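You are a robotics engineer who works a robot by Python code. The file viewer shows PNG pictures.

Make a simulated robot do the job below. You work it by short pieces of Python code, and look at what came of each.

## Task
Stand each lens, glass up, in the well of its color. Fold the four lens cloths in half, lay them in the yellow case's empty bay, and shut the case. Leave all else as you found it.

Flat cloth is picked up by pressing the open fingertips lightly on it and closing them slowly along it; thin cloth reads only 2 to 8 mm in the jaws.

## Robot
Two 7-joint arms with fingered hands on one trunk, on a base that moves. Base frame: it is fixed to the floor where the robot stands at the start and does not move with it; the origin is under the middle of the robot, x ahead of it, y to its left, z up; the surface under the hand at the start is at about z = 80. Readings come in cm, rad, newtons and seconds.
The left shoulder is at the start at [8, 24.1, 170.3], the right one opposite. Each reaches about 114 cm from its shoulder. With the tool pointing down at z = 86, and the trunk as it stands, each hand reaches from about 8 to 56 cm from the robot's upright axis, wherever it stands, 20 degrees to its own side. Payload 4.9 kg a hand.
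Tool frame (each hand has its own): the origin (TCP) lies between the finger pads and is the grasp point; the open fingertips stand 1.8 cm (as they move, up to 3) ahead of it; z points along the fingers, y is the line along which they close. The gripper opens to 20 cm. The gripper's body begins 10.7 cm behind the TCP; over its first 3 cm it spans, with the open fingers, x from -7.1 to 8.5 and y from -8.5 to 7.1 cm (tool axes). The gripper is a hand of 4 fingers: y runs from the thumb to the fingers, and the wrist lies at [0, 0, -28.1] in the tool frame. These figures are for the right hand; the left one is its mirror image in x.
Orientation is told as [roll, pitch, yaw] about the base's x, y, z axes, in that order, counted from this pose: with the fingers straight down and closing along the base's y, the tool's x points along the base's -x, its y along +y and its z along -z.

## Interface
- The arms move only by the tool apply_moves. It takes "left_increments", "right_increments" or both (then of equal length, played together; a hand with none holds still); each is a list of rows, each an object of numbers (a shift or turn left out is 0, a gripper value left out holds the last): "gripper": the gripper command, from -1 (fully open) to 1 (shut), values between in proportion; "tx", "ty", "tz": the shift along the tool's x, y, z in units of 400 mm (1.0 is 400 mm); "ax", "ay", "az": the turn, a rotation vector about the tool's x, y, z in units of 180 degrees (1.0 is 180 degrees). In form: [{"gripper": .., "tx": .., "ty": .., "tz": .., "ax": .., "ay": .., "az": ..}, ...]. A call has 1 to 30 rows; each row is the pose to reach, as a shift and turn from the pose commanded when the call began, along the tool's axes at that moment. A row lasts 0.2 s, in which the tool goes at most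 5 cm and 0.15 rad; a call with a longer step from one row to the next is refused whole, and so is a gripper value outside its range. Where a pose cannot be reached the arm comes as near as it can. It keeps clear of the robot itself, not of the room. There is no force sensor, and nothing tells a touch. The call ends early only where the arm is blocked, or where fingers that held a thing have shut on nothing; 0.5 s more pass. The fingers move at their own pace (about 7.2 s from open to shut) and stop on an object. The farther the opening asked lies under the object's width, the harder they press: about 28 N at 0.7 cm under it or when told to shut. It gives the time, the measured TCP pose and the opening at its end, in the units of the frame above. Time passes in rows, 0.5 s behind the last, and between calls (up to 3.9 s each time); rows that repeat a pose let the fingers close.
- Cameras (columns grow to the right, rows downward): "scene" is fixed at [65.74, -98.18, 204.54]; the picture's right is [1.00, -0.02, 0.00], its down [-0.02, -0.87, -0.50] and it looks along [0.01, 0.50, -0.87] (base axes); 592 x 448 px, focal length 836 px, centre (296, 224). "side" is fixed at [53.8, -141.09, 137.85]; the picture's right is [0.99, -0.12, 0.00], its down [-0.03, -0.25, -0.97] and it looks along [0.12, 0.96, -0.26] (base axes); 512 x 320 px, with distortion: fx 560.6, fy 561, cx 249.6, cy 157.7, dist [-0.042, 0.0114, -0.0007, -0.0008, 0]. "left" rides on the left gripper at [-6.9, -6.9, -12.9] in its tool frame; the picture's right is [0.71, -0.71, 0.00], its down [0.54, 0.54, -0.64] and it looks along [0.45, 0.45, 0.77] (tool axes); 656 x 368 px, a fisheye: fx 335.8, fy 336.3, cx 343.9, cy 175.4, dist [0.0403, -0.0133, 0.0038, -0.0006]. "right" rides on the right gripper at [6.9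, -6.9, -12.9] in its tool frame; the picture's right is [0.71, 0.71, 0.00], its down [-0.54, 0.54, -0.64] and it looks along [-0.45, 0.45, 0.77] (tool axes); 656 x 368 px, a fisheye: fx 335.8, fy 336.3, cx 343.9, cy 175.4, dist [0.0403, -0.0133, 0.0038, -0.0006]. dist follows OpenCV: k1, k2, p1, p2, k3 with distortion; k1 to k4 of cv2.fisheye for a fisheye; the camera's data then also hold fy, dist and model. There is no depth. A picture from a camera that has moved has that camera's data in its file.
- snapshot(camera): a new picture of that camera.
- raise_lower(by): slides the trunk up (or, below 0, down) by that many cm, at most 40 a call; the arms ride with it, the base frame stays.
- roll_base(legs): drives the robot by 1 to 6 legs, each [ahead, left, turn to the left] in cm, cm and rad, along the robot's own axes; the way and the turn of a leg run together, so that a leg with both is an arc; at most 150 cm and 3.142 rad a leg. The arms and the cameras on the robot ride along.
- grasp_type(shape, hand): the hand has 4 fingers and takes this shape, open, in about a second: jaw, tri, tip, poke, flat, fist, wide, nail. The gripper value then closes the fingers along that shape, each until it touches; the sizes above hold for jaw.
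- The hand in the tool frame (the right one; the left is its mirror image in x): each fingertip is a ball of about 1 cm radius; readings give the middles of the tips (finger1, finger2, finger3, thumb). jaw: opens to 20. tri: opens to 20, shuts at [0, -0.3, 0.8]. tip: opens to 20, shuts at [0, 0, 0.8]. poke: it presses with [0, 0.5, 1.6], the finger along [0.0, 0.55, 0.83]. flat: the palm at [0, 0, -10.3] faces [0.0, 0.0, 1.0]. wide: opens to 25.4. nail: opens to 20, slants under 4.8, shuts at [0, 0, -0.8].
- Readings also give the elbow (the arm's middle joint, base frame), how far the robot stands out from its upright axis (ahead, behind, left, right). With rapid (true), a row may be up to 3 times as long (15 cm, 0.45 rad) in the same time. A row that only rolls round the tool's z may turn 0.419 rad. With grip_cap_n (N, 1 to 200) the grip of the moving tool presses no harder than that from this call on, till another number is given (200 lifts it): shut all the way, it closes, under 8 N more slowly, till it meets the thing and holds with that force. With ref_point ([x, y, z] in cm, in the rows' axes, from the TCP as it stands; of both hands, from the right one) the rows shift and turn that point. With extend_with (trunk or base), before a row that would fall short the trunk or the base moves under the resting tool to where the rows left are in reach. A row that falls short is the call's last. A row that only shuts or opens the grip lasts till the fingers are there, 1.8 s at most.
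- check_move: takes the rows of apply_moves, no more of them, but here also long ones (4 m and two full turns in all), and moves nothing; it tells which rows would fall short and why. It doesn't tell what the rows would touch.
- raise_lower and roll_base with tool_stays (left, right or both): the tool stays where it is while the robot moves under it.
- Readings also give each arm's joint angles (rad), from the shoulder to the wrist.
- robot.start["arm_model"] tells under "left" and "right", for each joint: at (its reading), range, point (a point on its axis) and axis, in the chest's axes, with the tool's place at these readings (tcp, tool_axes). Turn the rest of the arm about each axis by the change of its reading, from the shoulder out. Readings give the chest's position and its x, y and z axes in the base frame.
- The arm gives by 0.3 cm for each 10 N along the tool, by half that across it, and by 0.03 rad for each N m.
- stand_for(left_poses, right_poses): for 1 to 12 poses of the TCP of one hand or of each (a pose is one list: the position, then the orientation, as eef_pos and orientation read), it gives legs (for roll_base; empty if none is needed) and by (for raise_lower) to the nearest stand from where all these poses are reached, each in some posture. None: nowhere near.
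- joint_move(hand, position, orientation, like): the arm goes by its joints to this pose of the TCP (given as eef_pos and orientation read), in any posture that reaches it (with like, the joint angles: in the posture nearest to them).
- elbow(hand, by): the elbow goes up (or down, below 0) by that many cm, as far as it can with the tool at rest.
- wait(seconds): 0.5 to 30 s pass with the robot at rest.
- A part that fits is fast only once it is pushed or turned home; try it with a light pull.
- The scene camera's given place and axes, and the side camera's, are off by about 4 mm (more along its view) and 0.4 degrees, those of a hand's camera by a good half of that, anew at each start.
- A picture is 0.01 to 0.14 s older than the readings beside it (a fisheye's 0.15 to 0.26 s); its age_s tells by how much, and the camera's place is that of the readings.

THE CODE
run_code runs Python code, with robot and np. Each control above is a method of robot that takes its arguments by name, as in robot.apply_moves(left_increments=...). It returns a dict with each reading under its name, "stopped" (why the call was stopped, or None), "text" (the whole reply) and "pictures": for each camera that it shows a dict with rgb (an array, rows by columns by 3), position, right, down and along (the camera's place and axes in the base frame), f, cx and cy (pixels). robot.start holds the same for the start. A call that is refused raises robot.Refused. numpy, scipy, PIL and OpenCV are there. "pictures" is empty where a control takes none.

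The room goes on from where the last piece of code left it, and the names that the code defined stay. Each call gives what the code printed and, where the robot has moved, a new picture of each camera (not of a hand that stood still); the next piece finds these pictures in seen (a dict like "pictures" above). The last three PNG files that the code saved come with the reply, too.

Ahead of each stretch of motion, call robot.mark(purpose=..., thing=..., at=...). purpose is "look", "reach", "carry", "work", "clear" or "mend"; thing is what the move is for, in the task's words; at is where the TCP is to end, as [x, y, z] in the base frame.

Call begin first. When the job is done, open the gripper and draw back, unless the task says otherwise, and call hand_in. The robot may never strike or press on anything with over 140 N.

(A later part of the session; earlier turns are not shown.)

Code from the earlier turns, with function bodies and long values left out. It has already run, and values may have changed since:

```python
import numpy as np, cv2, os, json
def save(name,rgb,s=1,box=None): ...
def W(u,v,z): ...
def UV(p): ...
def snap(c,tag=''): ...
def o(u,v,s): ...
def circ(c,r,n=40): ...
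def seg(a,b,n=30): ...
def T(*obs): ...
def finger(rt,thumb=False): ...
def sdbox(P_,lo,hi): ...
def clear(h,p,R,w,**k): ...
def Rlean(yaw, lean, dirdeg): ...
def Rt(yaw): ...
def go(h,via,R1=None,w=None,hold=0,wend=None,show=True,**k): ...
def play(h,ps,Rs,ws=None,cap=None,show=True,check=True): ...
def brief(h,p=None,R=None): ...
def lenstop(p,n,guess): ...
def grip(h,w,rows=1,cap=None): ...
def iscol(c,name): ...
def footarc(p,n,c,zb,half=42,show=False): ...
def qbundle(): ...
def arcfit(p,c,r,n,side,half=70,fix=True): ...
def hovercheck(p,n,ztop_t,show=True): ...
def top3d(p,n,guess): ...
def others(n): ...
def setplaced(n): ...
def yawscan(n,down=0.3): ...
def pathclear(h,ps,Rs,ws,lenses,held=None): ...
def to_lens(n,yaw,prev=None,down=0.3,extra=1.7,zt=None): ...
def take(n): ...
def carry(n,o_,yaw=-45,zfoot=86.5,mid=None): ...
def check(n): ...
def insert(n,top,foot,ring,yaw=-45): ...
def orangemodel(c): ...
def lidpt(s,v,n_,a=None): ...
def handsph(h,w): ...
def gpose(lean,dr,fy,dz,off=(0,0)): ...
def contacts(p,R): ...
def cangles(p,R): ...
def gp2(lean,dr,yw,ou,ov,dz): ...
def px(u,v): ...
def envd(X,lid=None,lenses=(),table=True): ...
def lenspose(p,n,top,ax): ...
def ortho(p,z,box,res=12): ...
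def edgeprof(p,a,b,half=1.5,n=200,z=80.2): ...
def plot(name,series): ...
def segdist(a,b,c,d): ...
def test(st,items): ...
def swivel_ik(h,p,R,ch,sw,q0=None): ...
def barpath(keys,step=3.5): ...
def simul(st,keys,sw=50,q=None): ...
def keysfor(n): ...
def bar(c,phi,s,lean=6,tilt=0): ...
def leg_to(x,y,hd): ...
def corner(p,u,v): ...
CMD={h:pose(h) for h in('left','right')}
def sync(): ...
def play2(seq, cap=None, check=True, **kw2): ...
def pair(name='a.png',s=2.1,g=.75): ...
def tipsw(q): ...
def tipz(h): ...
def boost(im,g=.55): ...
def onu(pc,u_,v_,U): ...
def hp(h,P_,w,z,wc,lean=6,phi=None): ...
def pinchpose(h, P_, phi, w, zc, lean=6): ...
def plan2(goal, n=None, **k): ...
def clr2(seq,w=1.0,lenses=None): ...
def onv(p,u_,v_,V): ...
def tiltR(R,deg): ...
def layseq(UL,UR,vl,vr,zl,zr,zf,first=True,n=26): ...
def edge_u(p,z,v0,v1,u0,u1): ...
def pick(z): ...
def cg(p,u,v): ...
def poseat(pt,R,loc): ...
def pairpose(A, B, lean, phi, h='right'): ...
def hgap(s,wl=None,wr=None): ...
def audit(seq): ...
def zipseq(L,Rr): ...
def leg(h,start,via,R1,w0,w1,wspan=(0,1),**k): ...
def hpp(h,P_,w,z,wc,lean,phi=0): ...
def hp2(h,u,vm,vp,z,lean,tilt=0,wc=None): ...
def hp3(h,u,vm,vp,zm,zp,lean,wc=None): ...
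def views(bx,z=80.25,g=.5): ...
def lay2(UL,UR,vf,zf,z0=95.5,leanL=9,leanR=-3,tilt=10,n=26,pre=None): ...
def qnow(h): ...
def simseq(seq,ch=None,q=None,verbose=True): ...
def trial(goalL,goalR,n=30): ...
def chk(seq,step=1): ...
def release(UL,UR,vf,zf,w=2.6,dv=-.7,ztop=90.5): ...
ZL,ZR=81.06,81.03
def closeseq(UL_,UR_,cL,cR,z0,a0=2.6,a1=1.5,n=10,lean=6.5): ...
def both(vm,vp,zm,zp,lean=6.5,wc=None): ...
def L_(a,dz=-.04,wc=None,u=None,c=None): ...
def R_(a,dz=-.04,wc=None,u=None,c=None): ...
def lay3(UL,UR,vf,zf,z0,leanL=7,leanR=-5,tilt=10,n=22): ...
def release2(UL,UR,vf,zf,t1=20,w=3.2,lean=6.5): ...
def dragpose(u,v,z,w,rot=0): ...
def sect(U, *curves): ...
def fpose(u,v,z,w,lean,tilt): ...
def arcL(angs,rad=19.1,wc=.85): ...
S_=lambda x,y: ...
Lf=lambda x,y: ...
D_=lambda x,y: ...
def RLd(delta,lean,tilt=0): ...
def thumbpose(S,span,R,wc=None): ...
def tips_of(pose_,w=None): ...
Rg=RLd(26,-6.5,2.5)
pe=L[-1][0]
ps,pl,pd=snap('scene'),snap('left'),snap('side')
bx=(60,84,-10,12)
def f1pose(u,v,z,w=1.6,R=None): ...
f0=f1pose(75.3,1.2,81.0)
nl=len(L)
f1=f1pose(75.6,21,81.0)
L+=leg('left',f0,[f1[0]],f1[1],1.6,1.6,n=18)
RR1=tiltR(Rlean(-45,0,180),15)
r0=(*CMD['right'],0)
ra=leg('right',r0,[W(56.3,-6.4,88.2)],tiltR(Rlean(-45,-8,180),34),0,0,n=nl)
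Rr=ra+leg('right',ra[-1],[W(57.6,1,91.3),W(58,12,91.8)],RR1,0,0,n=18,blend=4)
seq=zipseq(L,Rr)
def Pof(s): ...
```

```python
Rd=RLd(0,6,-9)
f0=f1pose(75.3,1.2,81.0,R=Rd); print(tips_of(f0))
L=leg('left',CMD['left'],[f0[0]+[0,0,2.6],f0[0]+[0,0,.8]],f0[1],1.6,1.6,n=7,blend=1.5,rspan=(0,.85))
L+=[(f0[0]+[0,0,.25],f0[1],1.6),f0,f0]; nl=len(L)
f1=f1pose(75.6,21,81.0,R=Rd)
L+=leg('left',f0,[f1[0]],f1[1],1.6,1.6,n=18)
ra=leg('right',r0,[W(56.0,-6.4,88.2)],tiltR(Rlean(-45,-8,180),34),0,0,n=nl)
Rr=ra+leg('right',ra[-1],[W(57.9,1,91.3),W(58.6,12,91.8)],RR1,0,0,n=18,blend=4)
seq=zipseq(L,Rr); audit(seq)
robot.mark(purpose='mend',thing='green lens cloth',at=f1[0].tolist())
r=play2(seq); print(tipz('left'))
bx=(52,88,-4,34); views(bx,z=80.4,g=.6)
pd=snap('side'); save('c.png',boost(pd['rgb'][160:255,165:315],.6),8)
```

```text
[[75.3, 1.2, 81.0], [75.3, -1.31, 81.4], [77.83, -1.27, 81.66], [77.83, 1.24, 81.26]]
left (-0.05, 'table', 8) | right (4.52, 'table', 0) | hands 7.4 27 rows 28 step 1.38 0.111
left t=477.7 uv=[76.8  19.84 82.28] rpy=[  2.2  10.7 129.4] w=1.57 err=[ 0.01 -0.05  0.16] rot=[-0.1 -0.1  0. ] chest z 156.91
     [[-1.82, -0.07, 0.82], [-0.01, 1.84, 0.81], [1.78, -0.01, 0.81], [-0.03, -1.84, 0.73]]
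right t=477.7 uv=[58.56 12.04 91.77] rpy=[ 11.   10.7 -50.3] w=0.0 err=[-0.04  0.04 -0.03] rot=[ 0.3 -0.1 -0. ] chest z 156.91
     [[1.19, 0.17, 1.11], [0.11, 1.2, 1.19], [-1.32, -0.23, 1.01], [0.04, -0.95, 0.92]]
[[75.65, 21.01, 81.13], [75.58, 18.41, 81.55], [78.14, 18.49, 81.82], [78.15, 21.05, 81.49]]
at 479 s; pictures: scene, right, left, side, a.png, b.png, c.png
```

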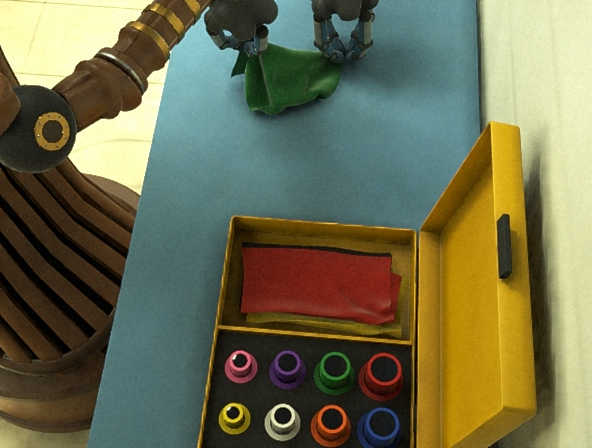

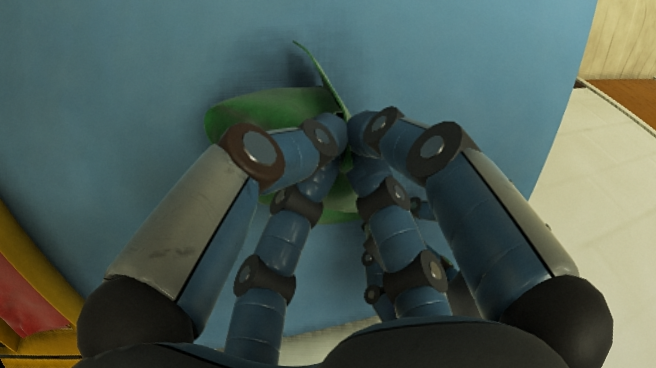

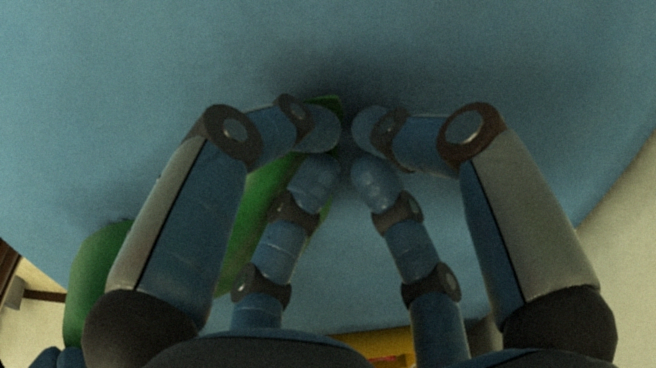

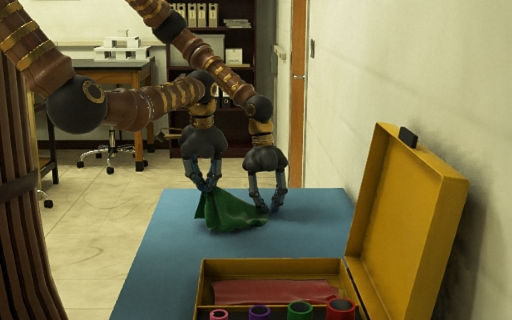

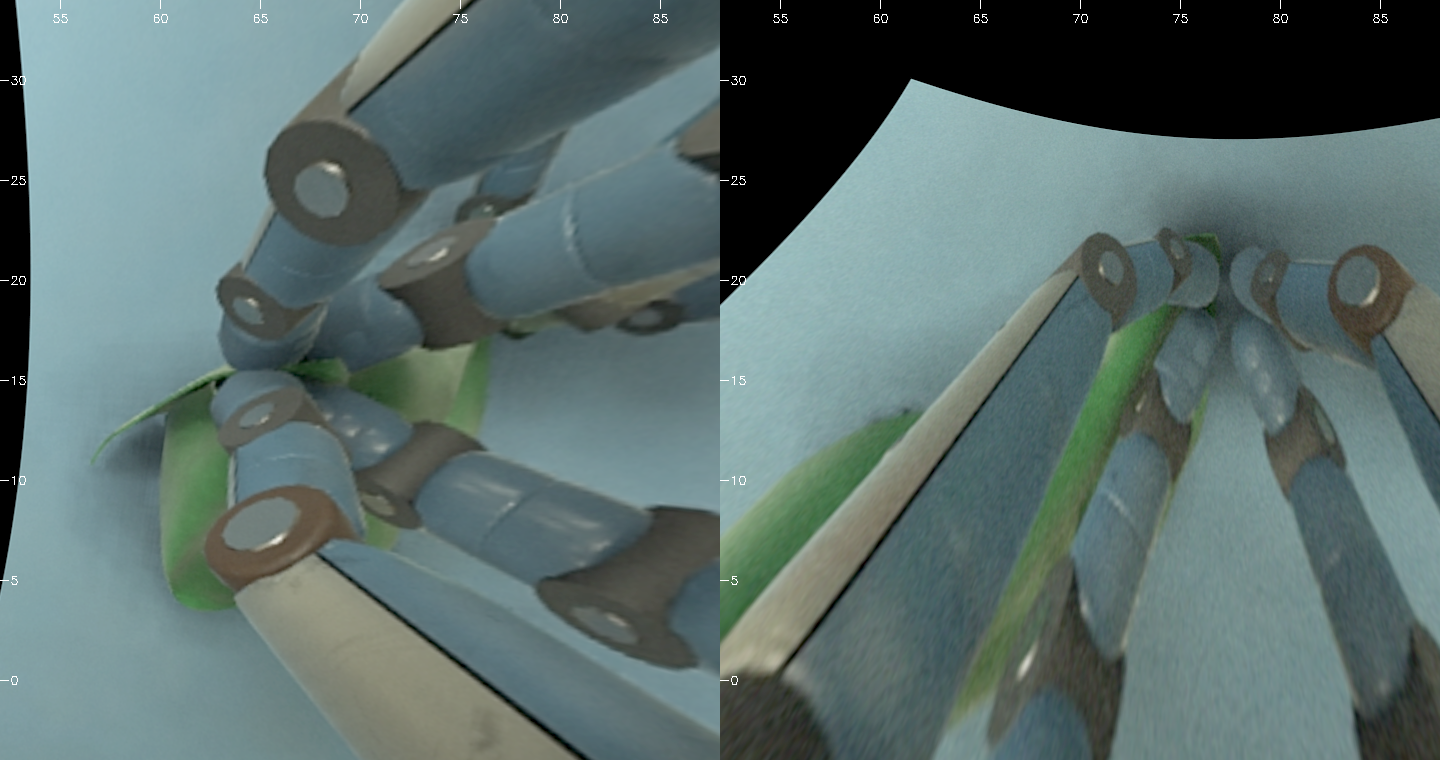

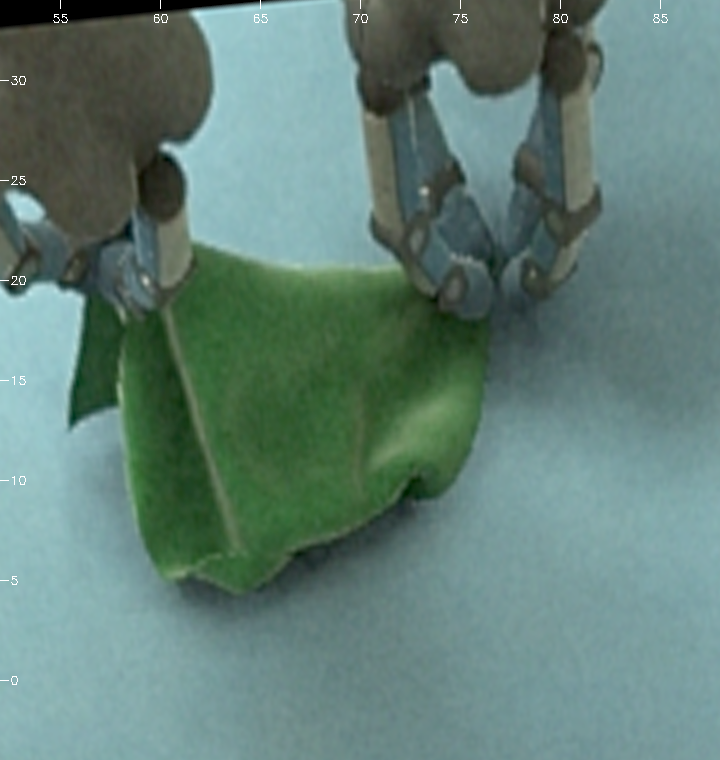

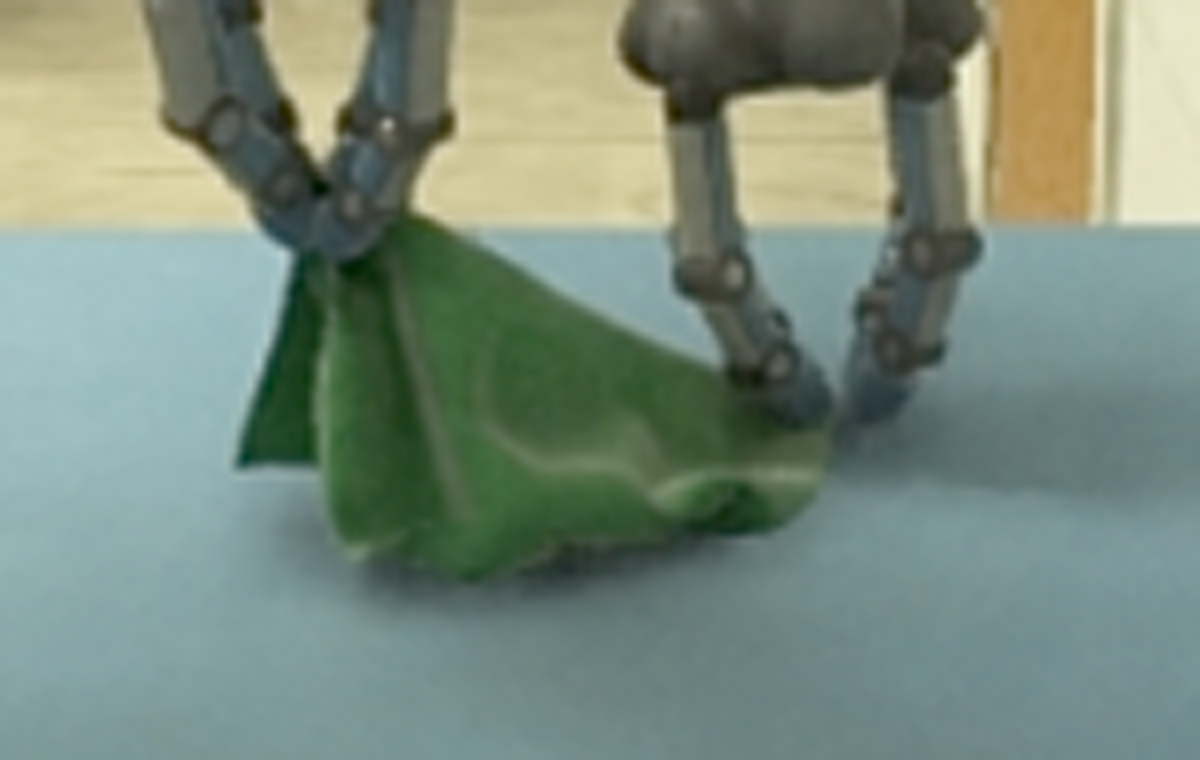

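```python
f2=f1pose(75.8,32,81.0,R=Rd)
L=leg('left',f1,[f2[0]],Rd,1.6,1.6,n=12)
Rr=leg('right',CMD['right'],[W(59.6,19.8,90.3)],Rlean(-40,0,180),0,0,n=12)
seq=zipseq(L,Rr); audit(seq); simseq(seq); print(chk(seq,1)[:60])
for s in seq[::3]+seq[-1:]: 
    fp=s['left'][0]+s['left'][1]@np.array([-1.8,0,.8]); print(UV(Pof(s)).round(1),UV(fp).round(1),round(np.linalg.norm(Pof(s)-fp+[0,0,1]),1))
robot.mark(purpose='mend',thing='green lens cloth',at=f2[0].tolist())
r=play2(seq); print(tipz('left'))
bx=(52,88,4,38); views(bx,z=80.4,g=.6)
pd=snap('side'); save('c.png',boost(pd['rgb'][155:250,160:310],.6),8)
```

```text
left (-0.05, 'table', 0) | right (8.45, 'table', 11) | hands 7.2 5 rows 12 step 1.15 0.029
err {'left': np.float64(0.0), 'right': np.float64(0.0)} gap 20.0 lim {'left': np.float64(0.29), 'right': np.float64(0.6)}
   left [ 1.58  1.11 -2.19  1.47  1.18 -0.81 -1.88] elbow [ 44.  49. 134.] shoulder [ 28.  13. 157.]
   right [-0.68  0.84 -1.18  0.95  0.77 -1.4   0.34] elbow [ 43. -17. 128.] shoulder [ 12. -32. 157.]
every row is in reach
left fingertips at the last pose, as n
[59.4 12.4 90.7] [75.6 21.3 81. ] 21.3
[59.7 14.4 90.3] [75.7 24.2 81. ] 21.4
[60.  16.8 89.8] [75.7 27.6 81. ] 21.5
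[60.3 19.1 89.3] [75.8 31.  81. ] 21.6
[60.4 19.8 89.2] [75.8 32.  81. ] 21.7
left t=481.6 uv=[76.98 30.84 82.27] rpy=[  2.2  10.7 129.4] w=1.59 err=[-0.   -0.04  0.15] rot=[-0.1 -0.1  0. ] chest z 156.92
     [[-1.82, -0.07, 0.82], [-0.01, 1.84, 0.81], [1.78, -0.01, 0.81], [-0.03, -1.84, 0.73]]
right t=481.6 uv=[59.55 19.82 90.32] rpy=[  0.2   0.  -46.5] w=0.0 err=[-0.05  0.02  0.02] rot=[ 0.1 -0.1 -0.2] chest z 156.92
     [[1.19, 0.17, 1.11], [0.11, 1.2, 1.19], [-1.32, -0.23, 1.01], [-0.02, -0.95, 1.01]]
[[75.84, 32.01, 81.12], [75.77, 29.42, 81.54], [78.32, 29.5, 81.81], [78.33, 32.06, 81.48]]
at 482 s; pictures: scene, right, left, side, a.png, b.png, c.png
```

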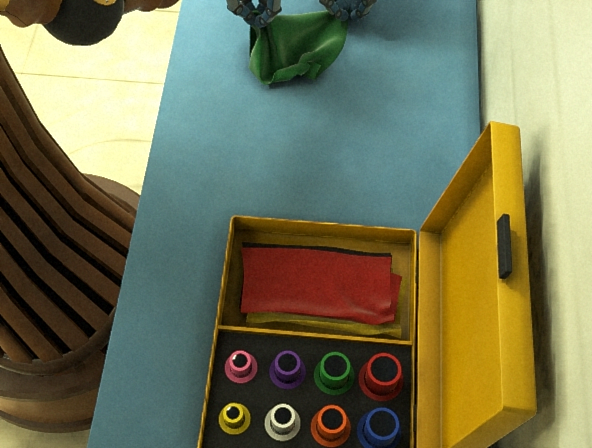

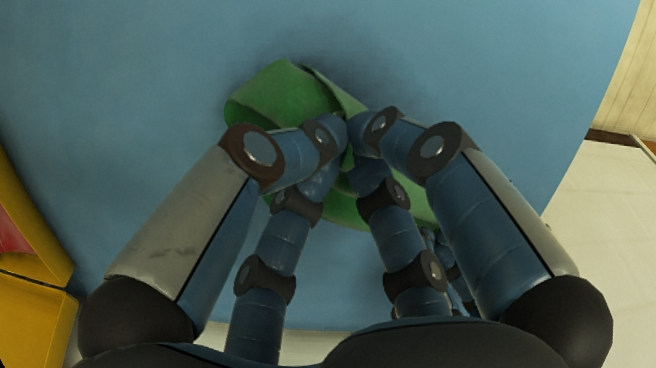

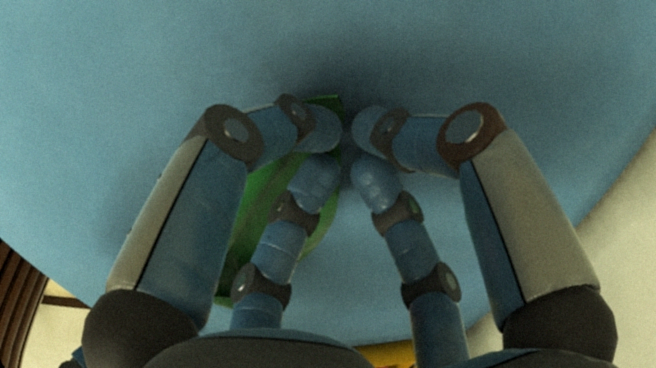

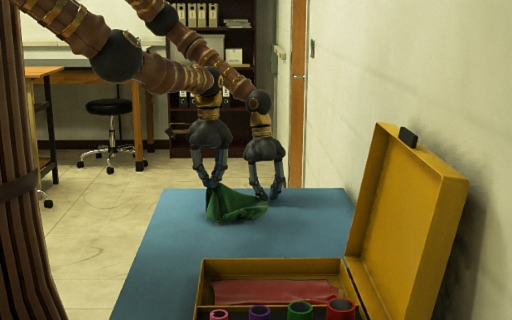

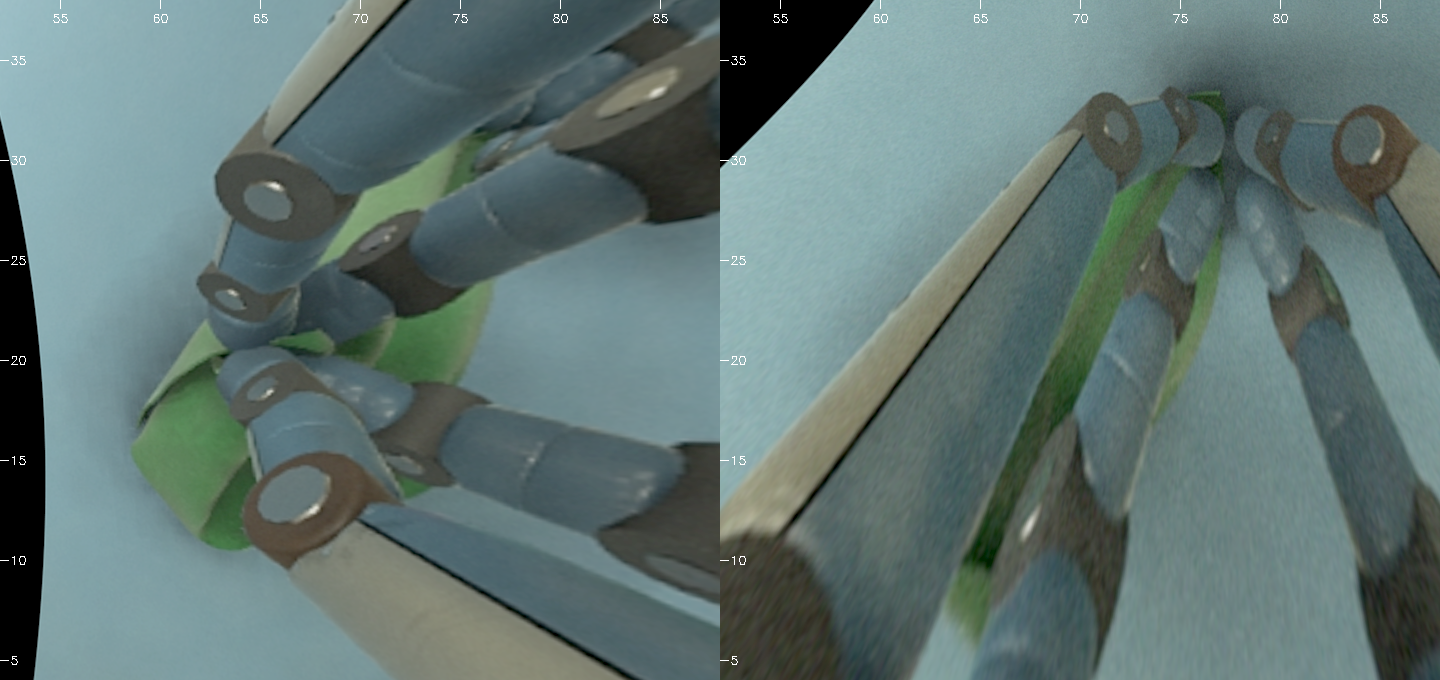

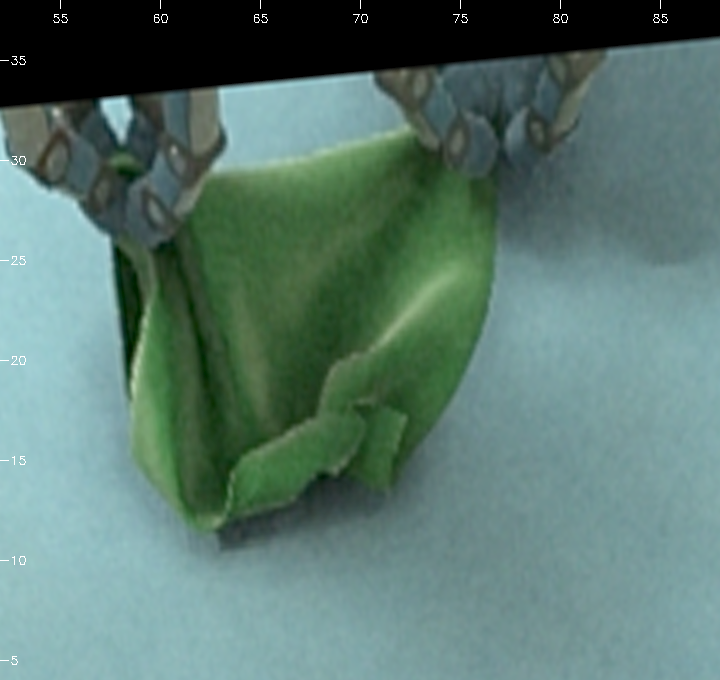

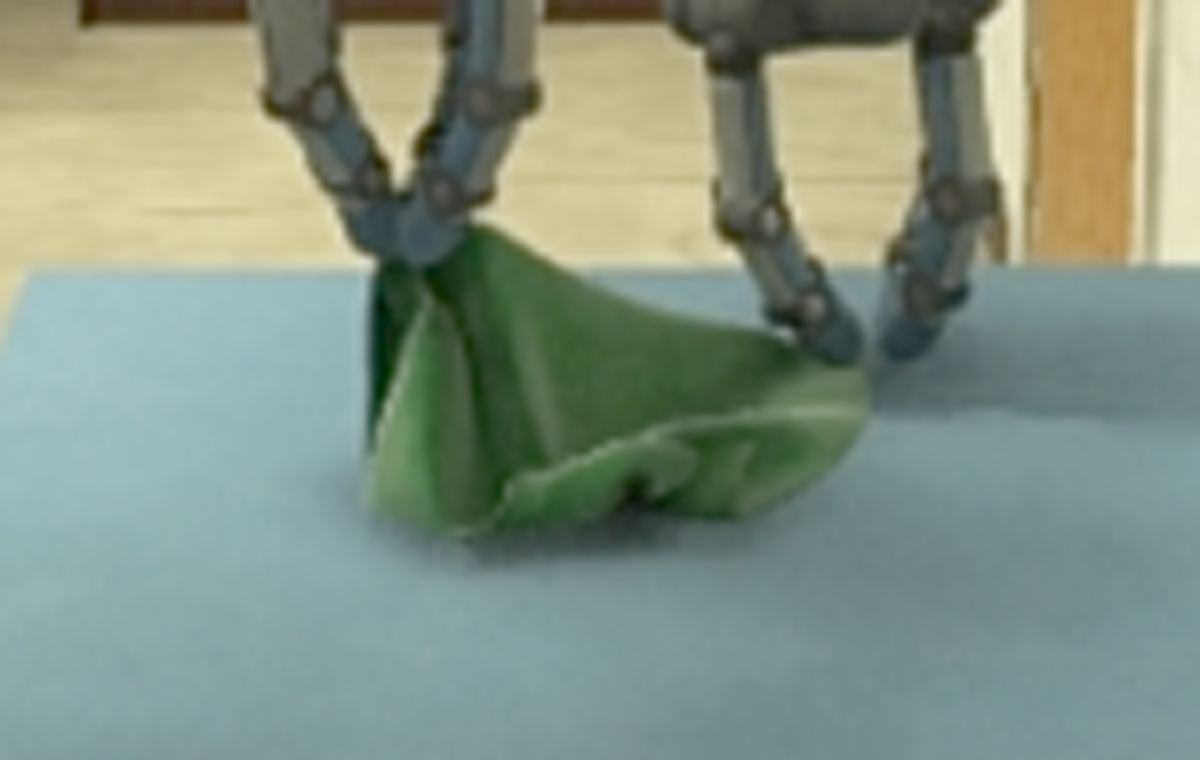

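```python
def avgsnap(cam,n=6):
    P_=[snap(cam) for i in range(n)]; p=dict(P_[0]); p['rgb']=np.mean([q['rgb'].astype(float) for q in P_],0).round().astype(np.uint8); return p
ps,pd,pr=avgsnap('scene'),avgsnap('side'),snap('right')
save('a.png',boost(ps['rgb'],.6),12,(238,5,358,95))
save('b.png',boost(pd['rgb'],.55),16,(195,175,280,232))
save('c.png',boost(pr['rgb'],.55),5.5,(205,45,455,245))
```

```text
at 482 s; pictures: a.png, b.png, c.png
```

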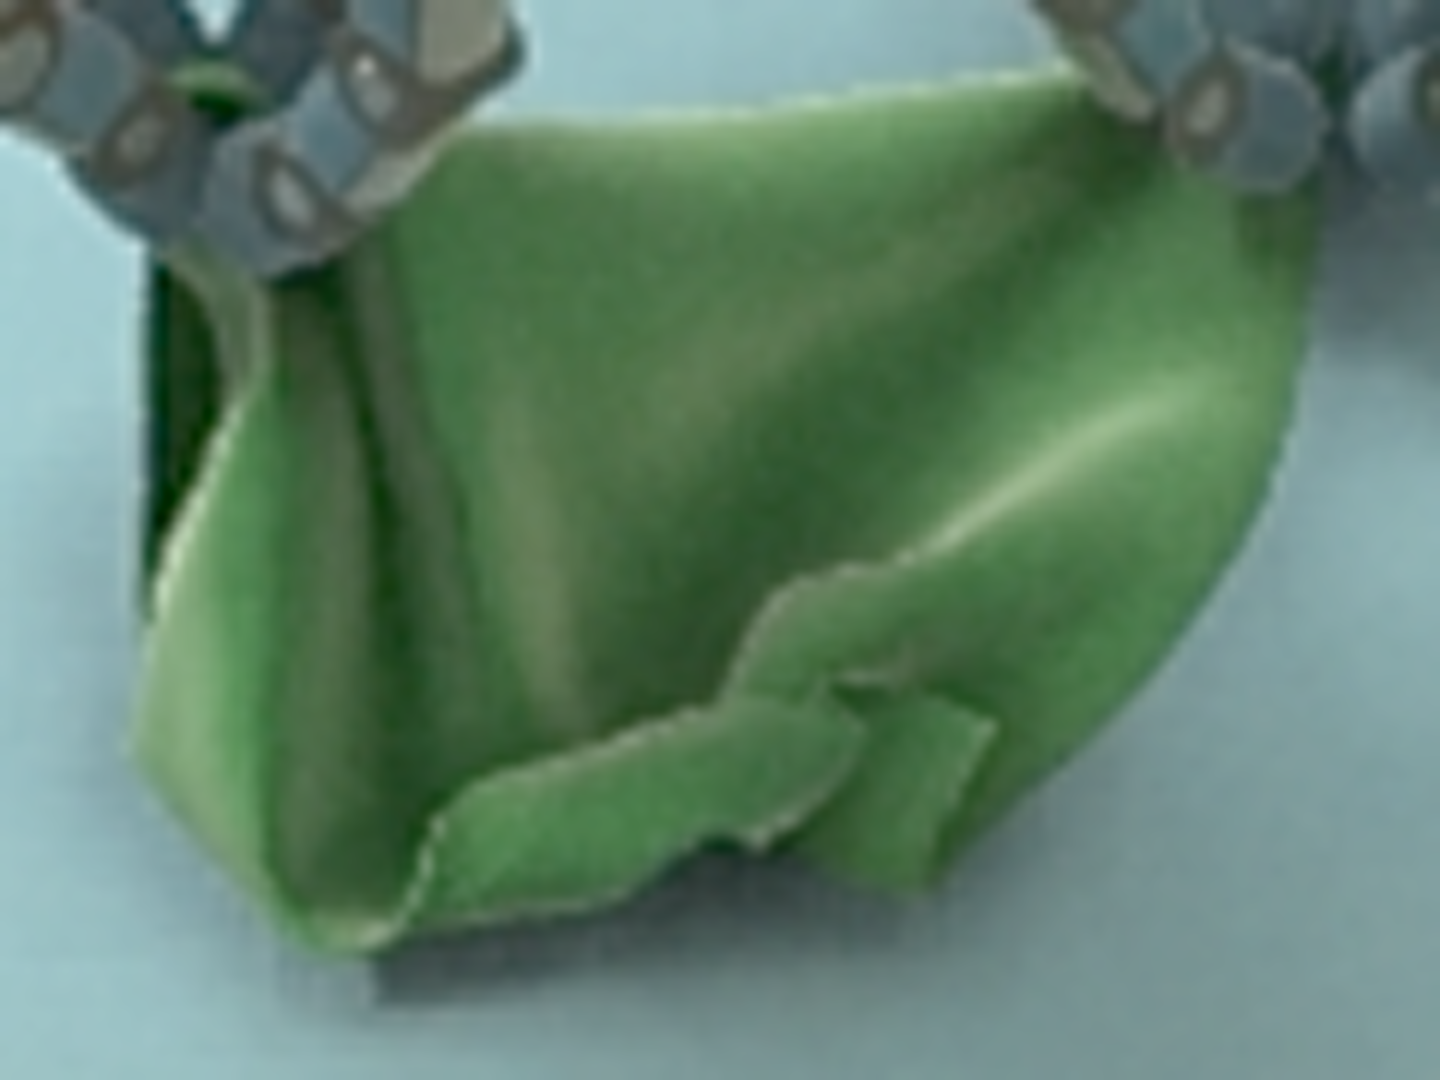

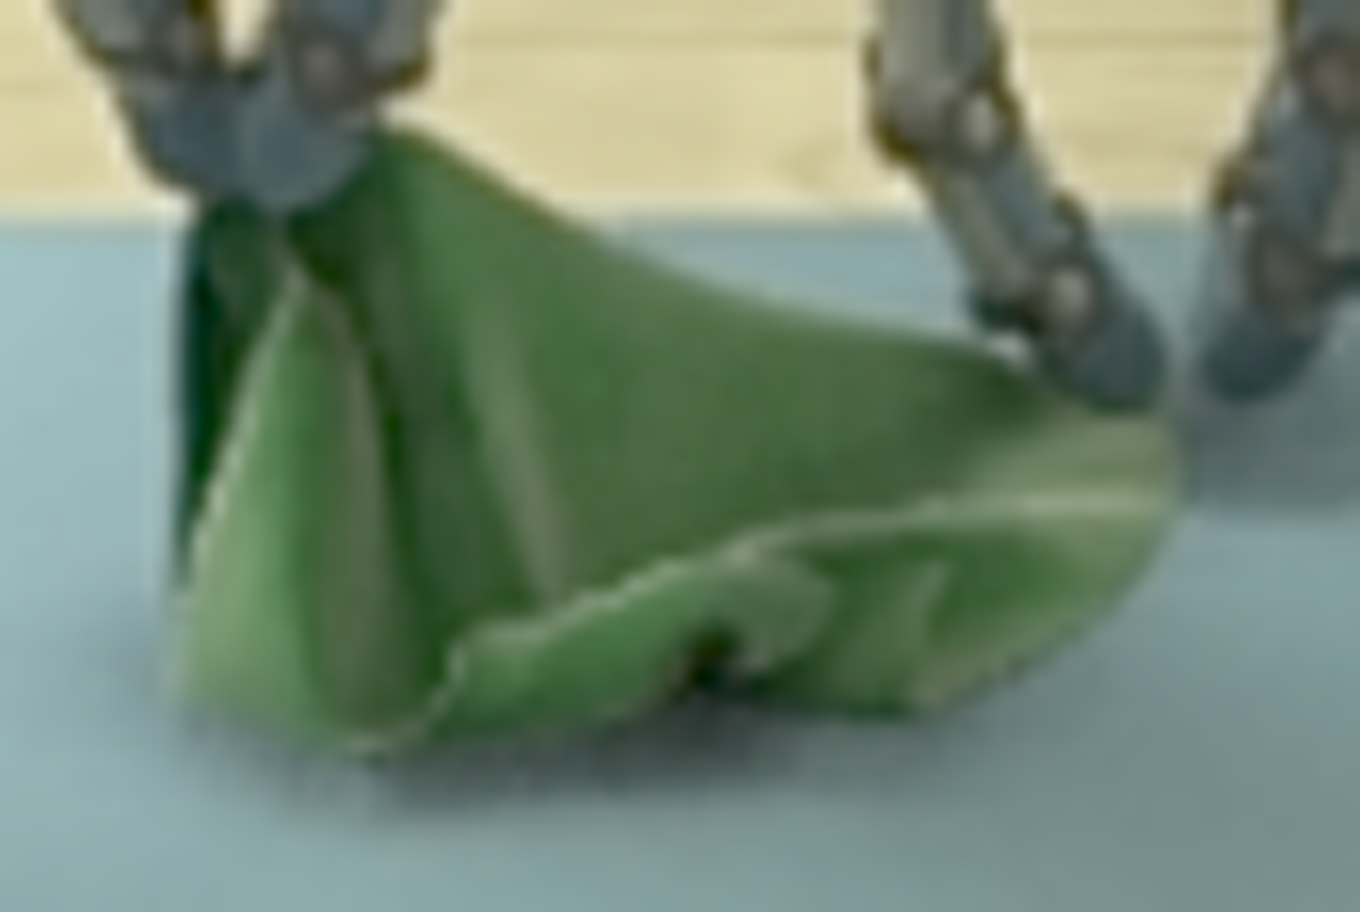

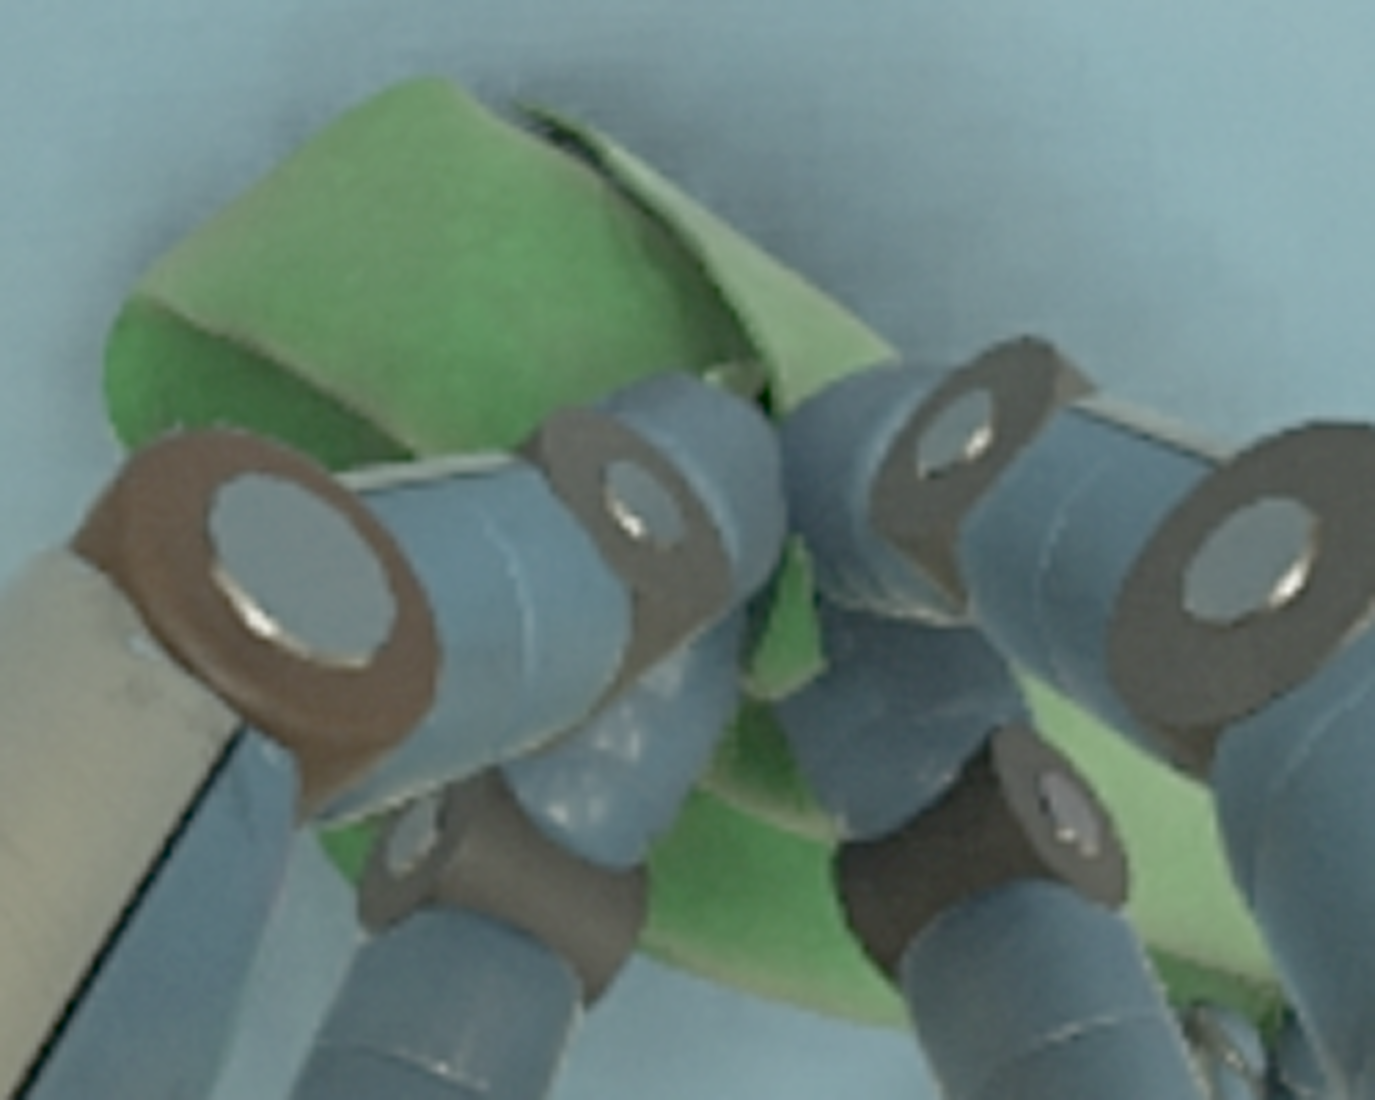

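```python
Rv=RLd(-20,0,0)
L=leg('left',f2,[f2[0]+[0,0,4],W(80,18,90),W(77,8.5,89)],Rv,1.6,8,n=13,blend=4,wspan=(.15,1))
seq=zipseq(L,[(*CMD['right'],0)]); audit(seq); simseq(seq); print(chk(seq,1)[:60])
print([UV(L[-1][0]+Rv@np.array([-6.9,-6.9,-12.9])).round(1)])
robot.mark(purpose='mend',thing='green lens cloth',at=L[-1][0].tolist())
r=play2([{'left':a} for a in L])
pl=avgsnap('left',8); ps=avgsnap('scene')
save('a.png',boost(pl['rgb'],.5),2.1)
save('b.png',boost(ps['rgb'],.6),12,(238,5,358,95))
```

```text
left (0.62, 'table', 0) | right (8.45, 'table', 0) | hands 6.5 3 rows 13 step 2.56 0.039
err {'left': np.float64(0.0), 'right': np.float64(0.0)} gap 11.7 lim {'left': np.float64(0.29), 'right': np.float64(0.6)}
   left [ 1.15  1.15 -2.12  1.69  1.03 -1.14 -1.58] elbow [ 58.  40. 136.] shoulder [ 28.  13. 157.]
   right [-0.68  0.84 -1.18  0.95  0.77 -1.4   0.35] elbow [ 43. -17. 128.] shoulder [ 12. -32. 157.]
every row is in reach
left fingertips at the last pose, as n
[array([ 80.3,  17.7, 101.9])]
left t=484.7 uv=[76.96  8.45 89.03] rpy=[ 1.000e-01 -1.000e-01  1.088e+02] w=7.97 err=[-0.04 -0.05  0.03] rot=[0.1 0.1 0.1] chest z 157.03
     [[-5.05, 0.05, 0.84], [0.04, 5.0, 0.79], [5.03, 0.06, 0.79], [0.05, -4.91, 0.91]]
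at 485 s; pictures: scene, left, side, a.png, b.png
```

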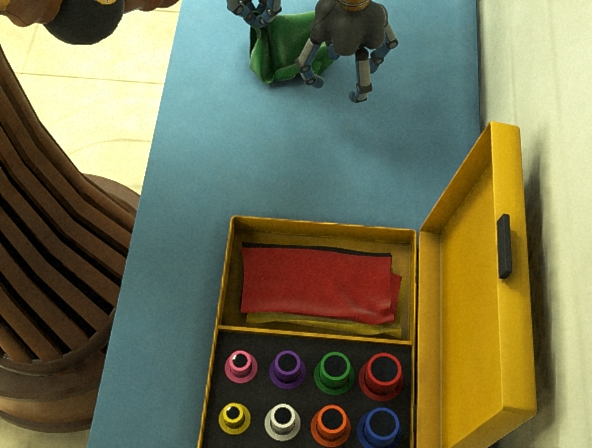

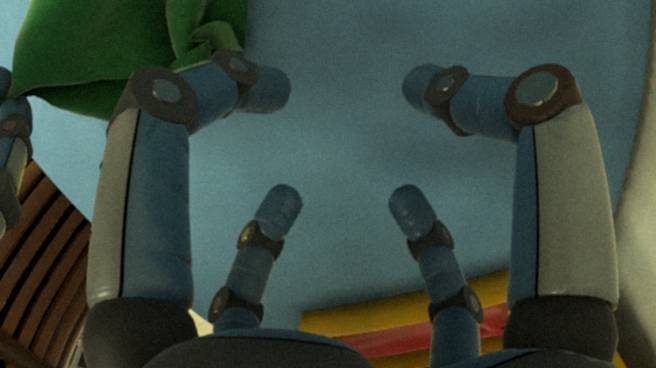

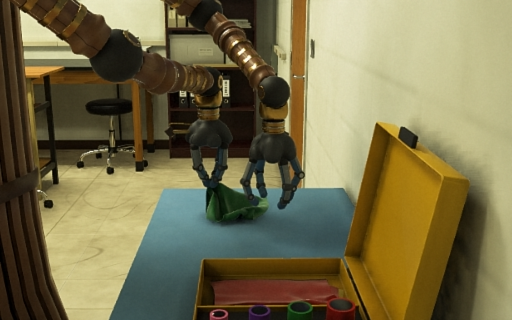

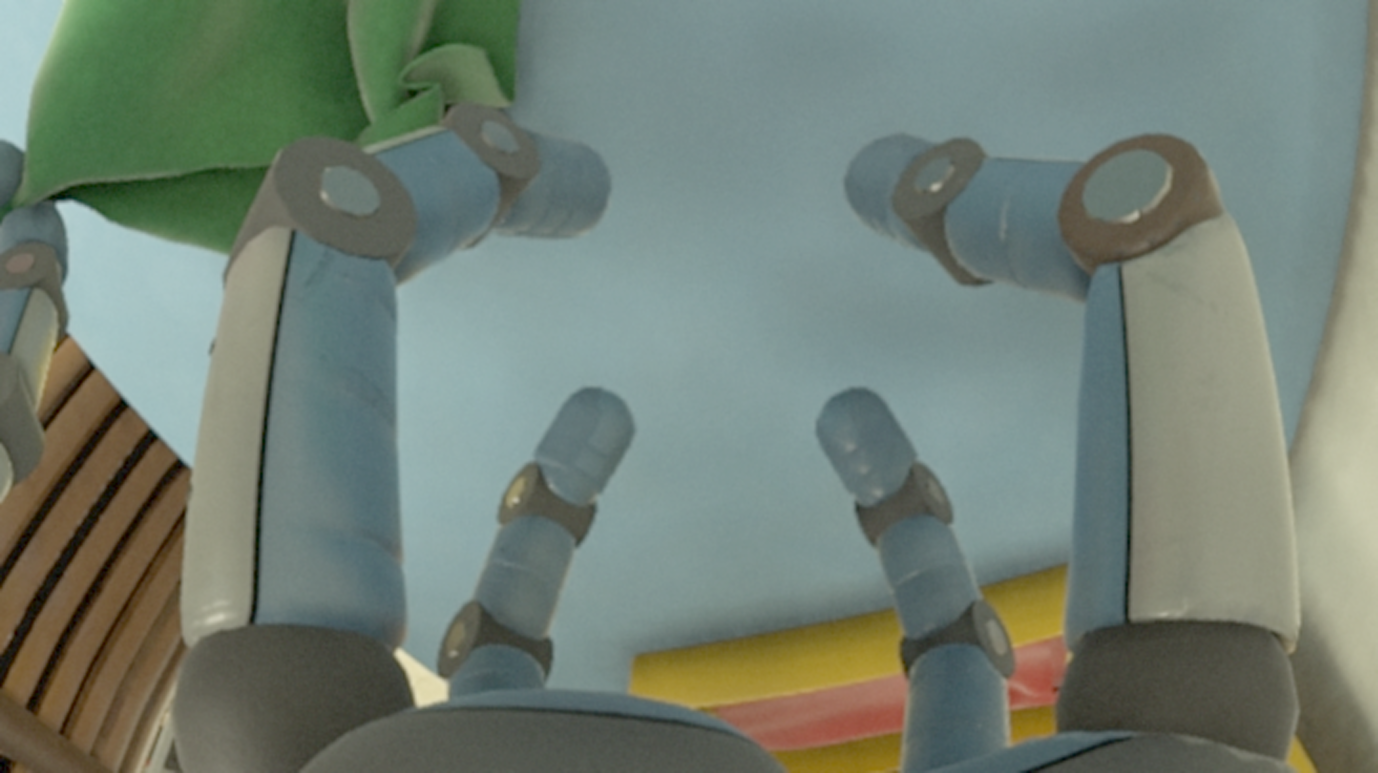

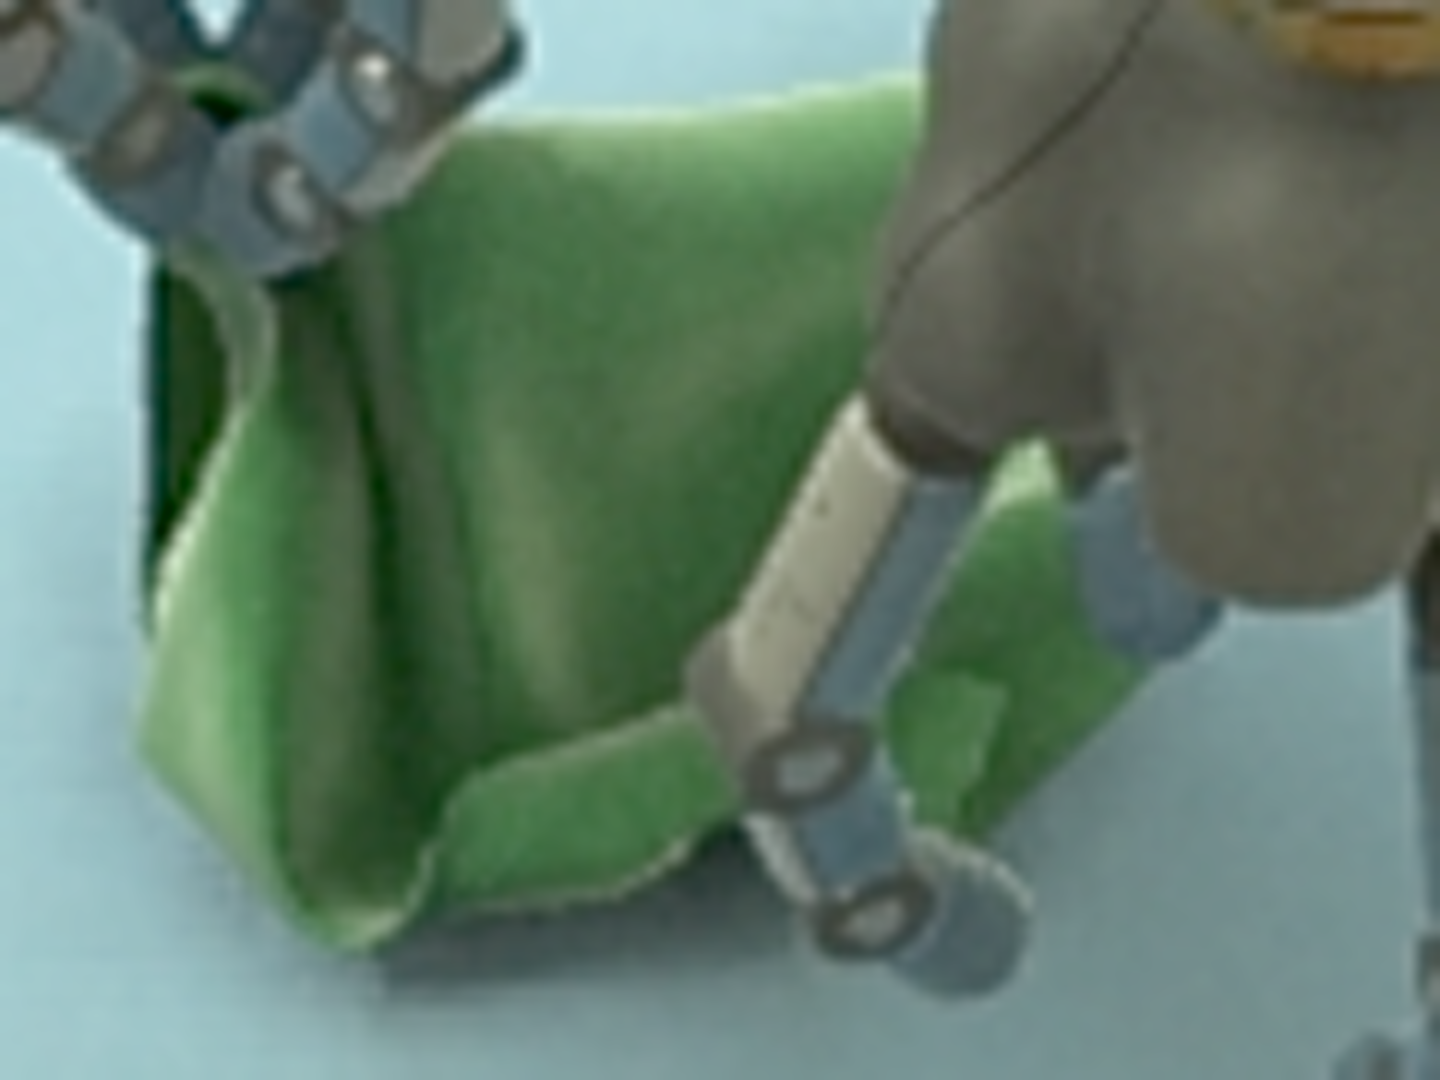

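```python
pl=avgsnap('left',20); pd=avgsnap('side',12)
save('a.png',boost(pl['rgb'],.55),12,(150,0,265,85))
save('b.png',boost(pd['rgb'],.55),16,(195,175,280,232))
```

```text
at 485 s; pictures: a.png, b.png
```

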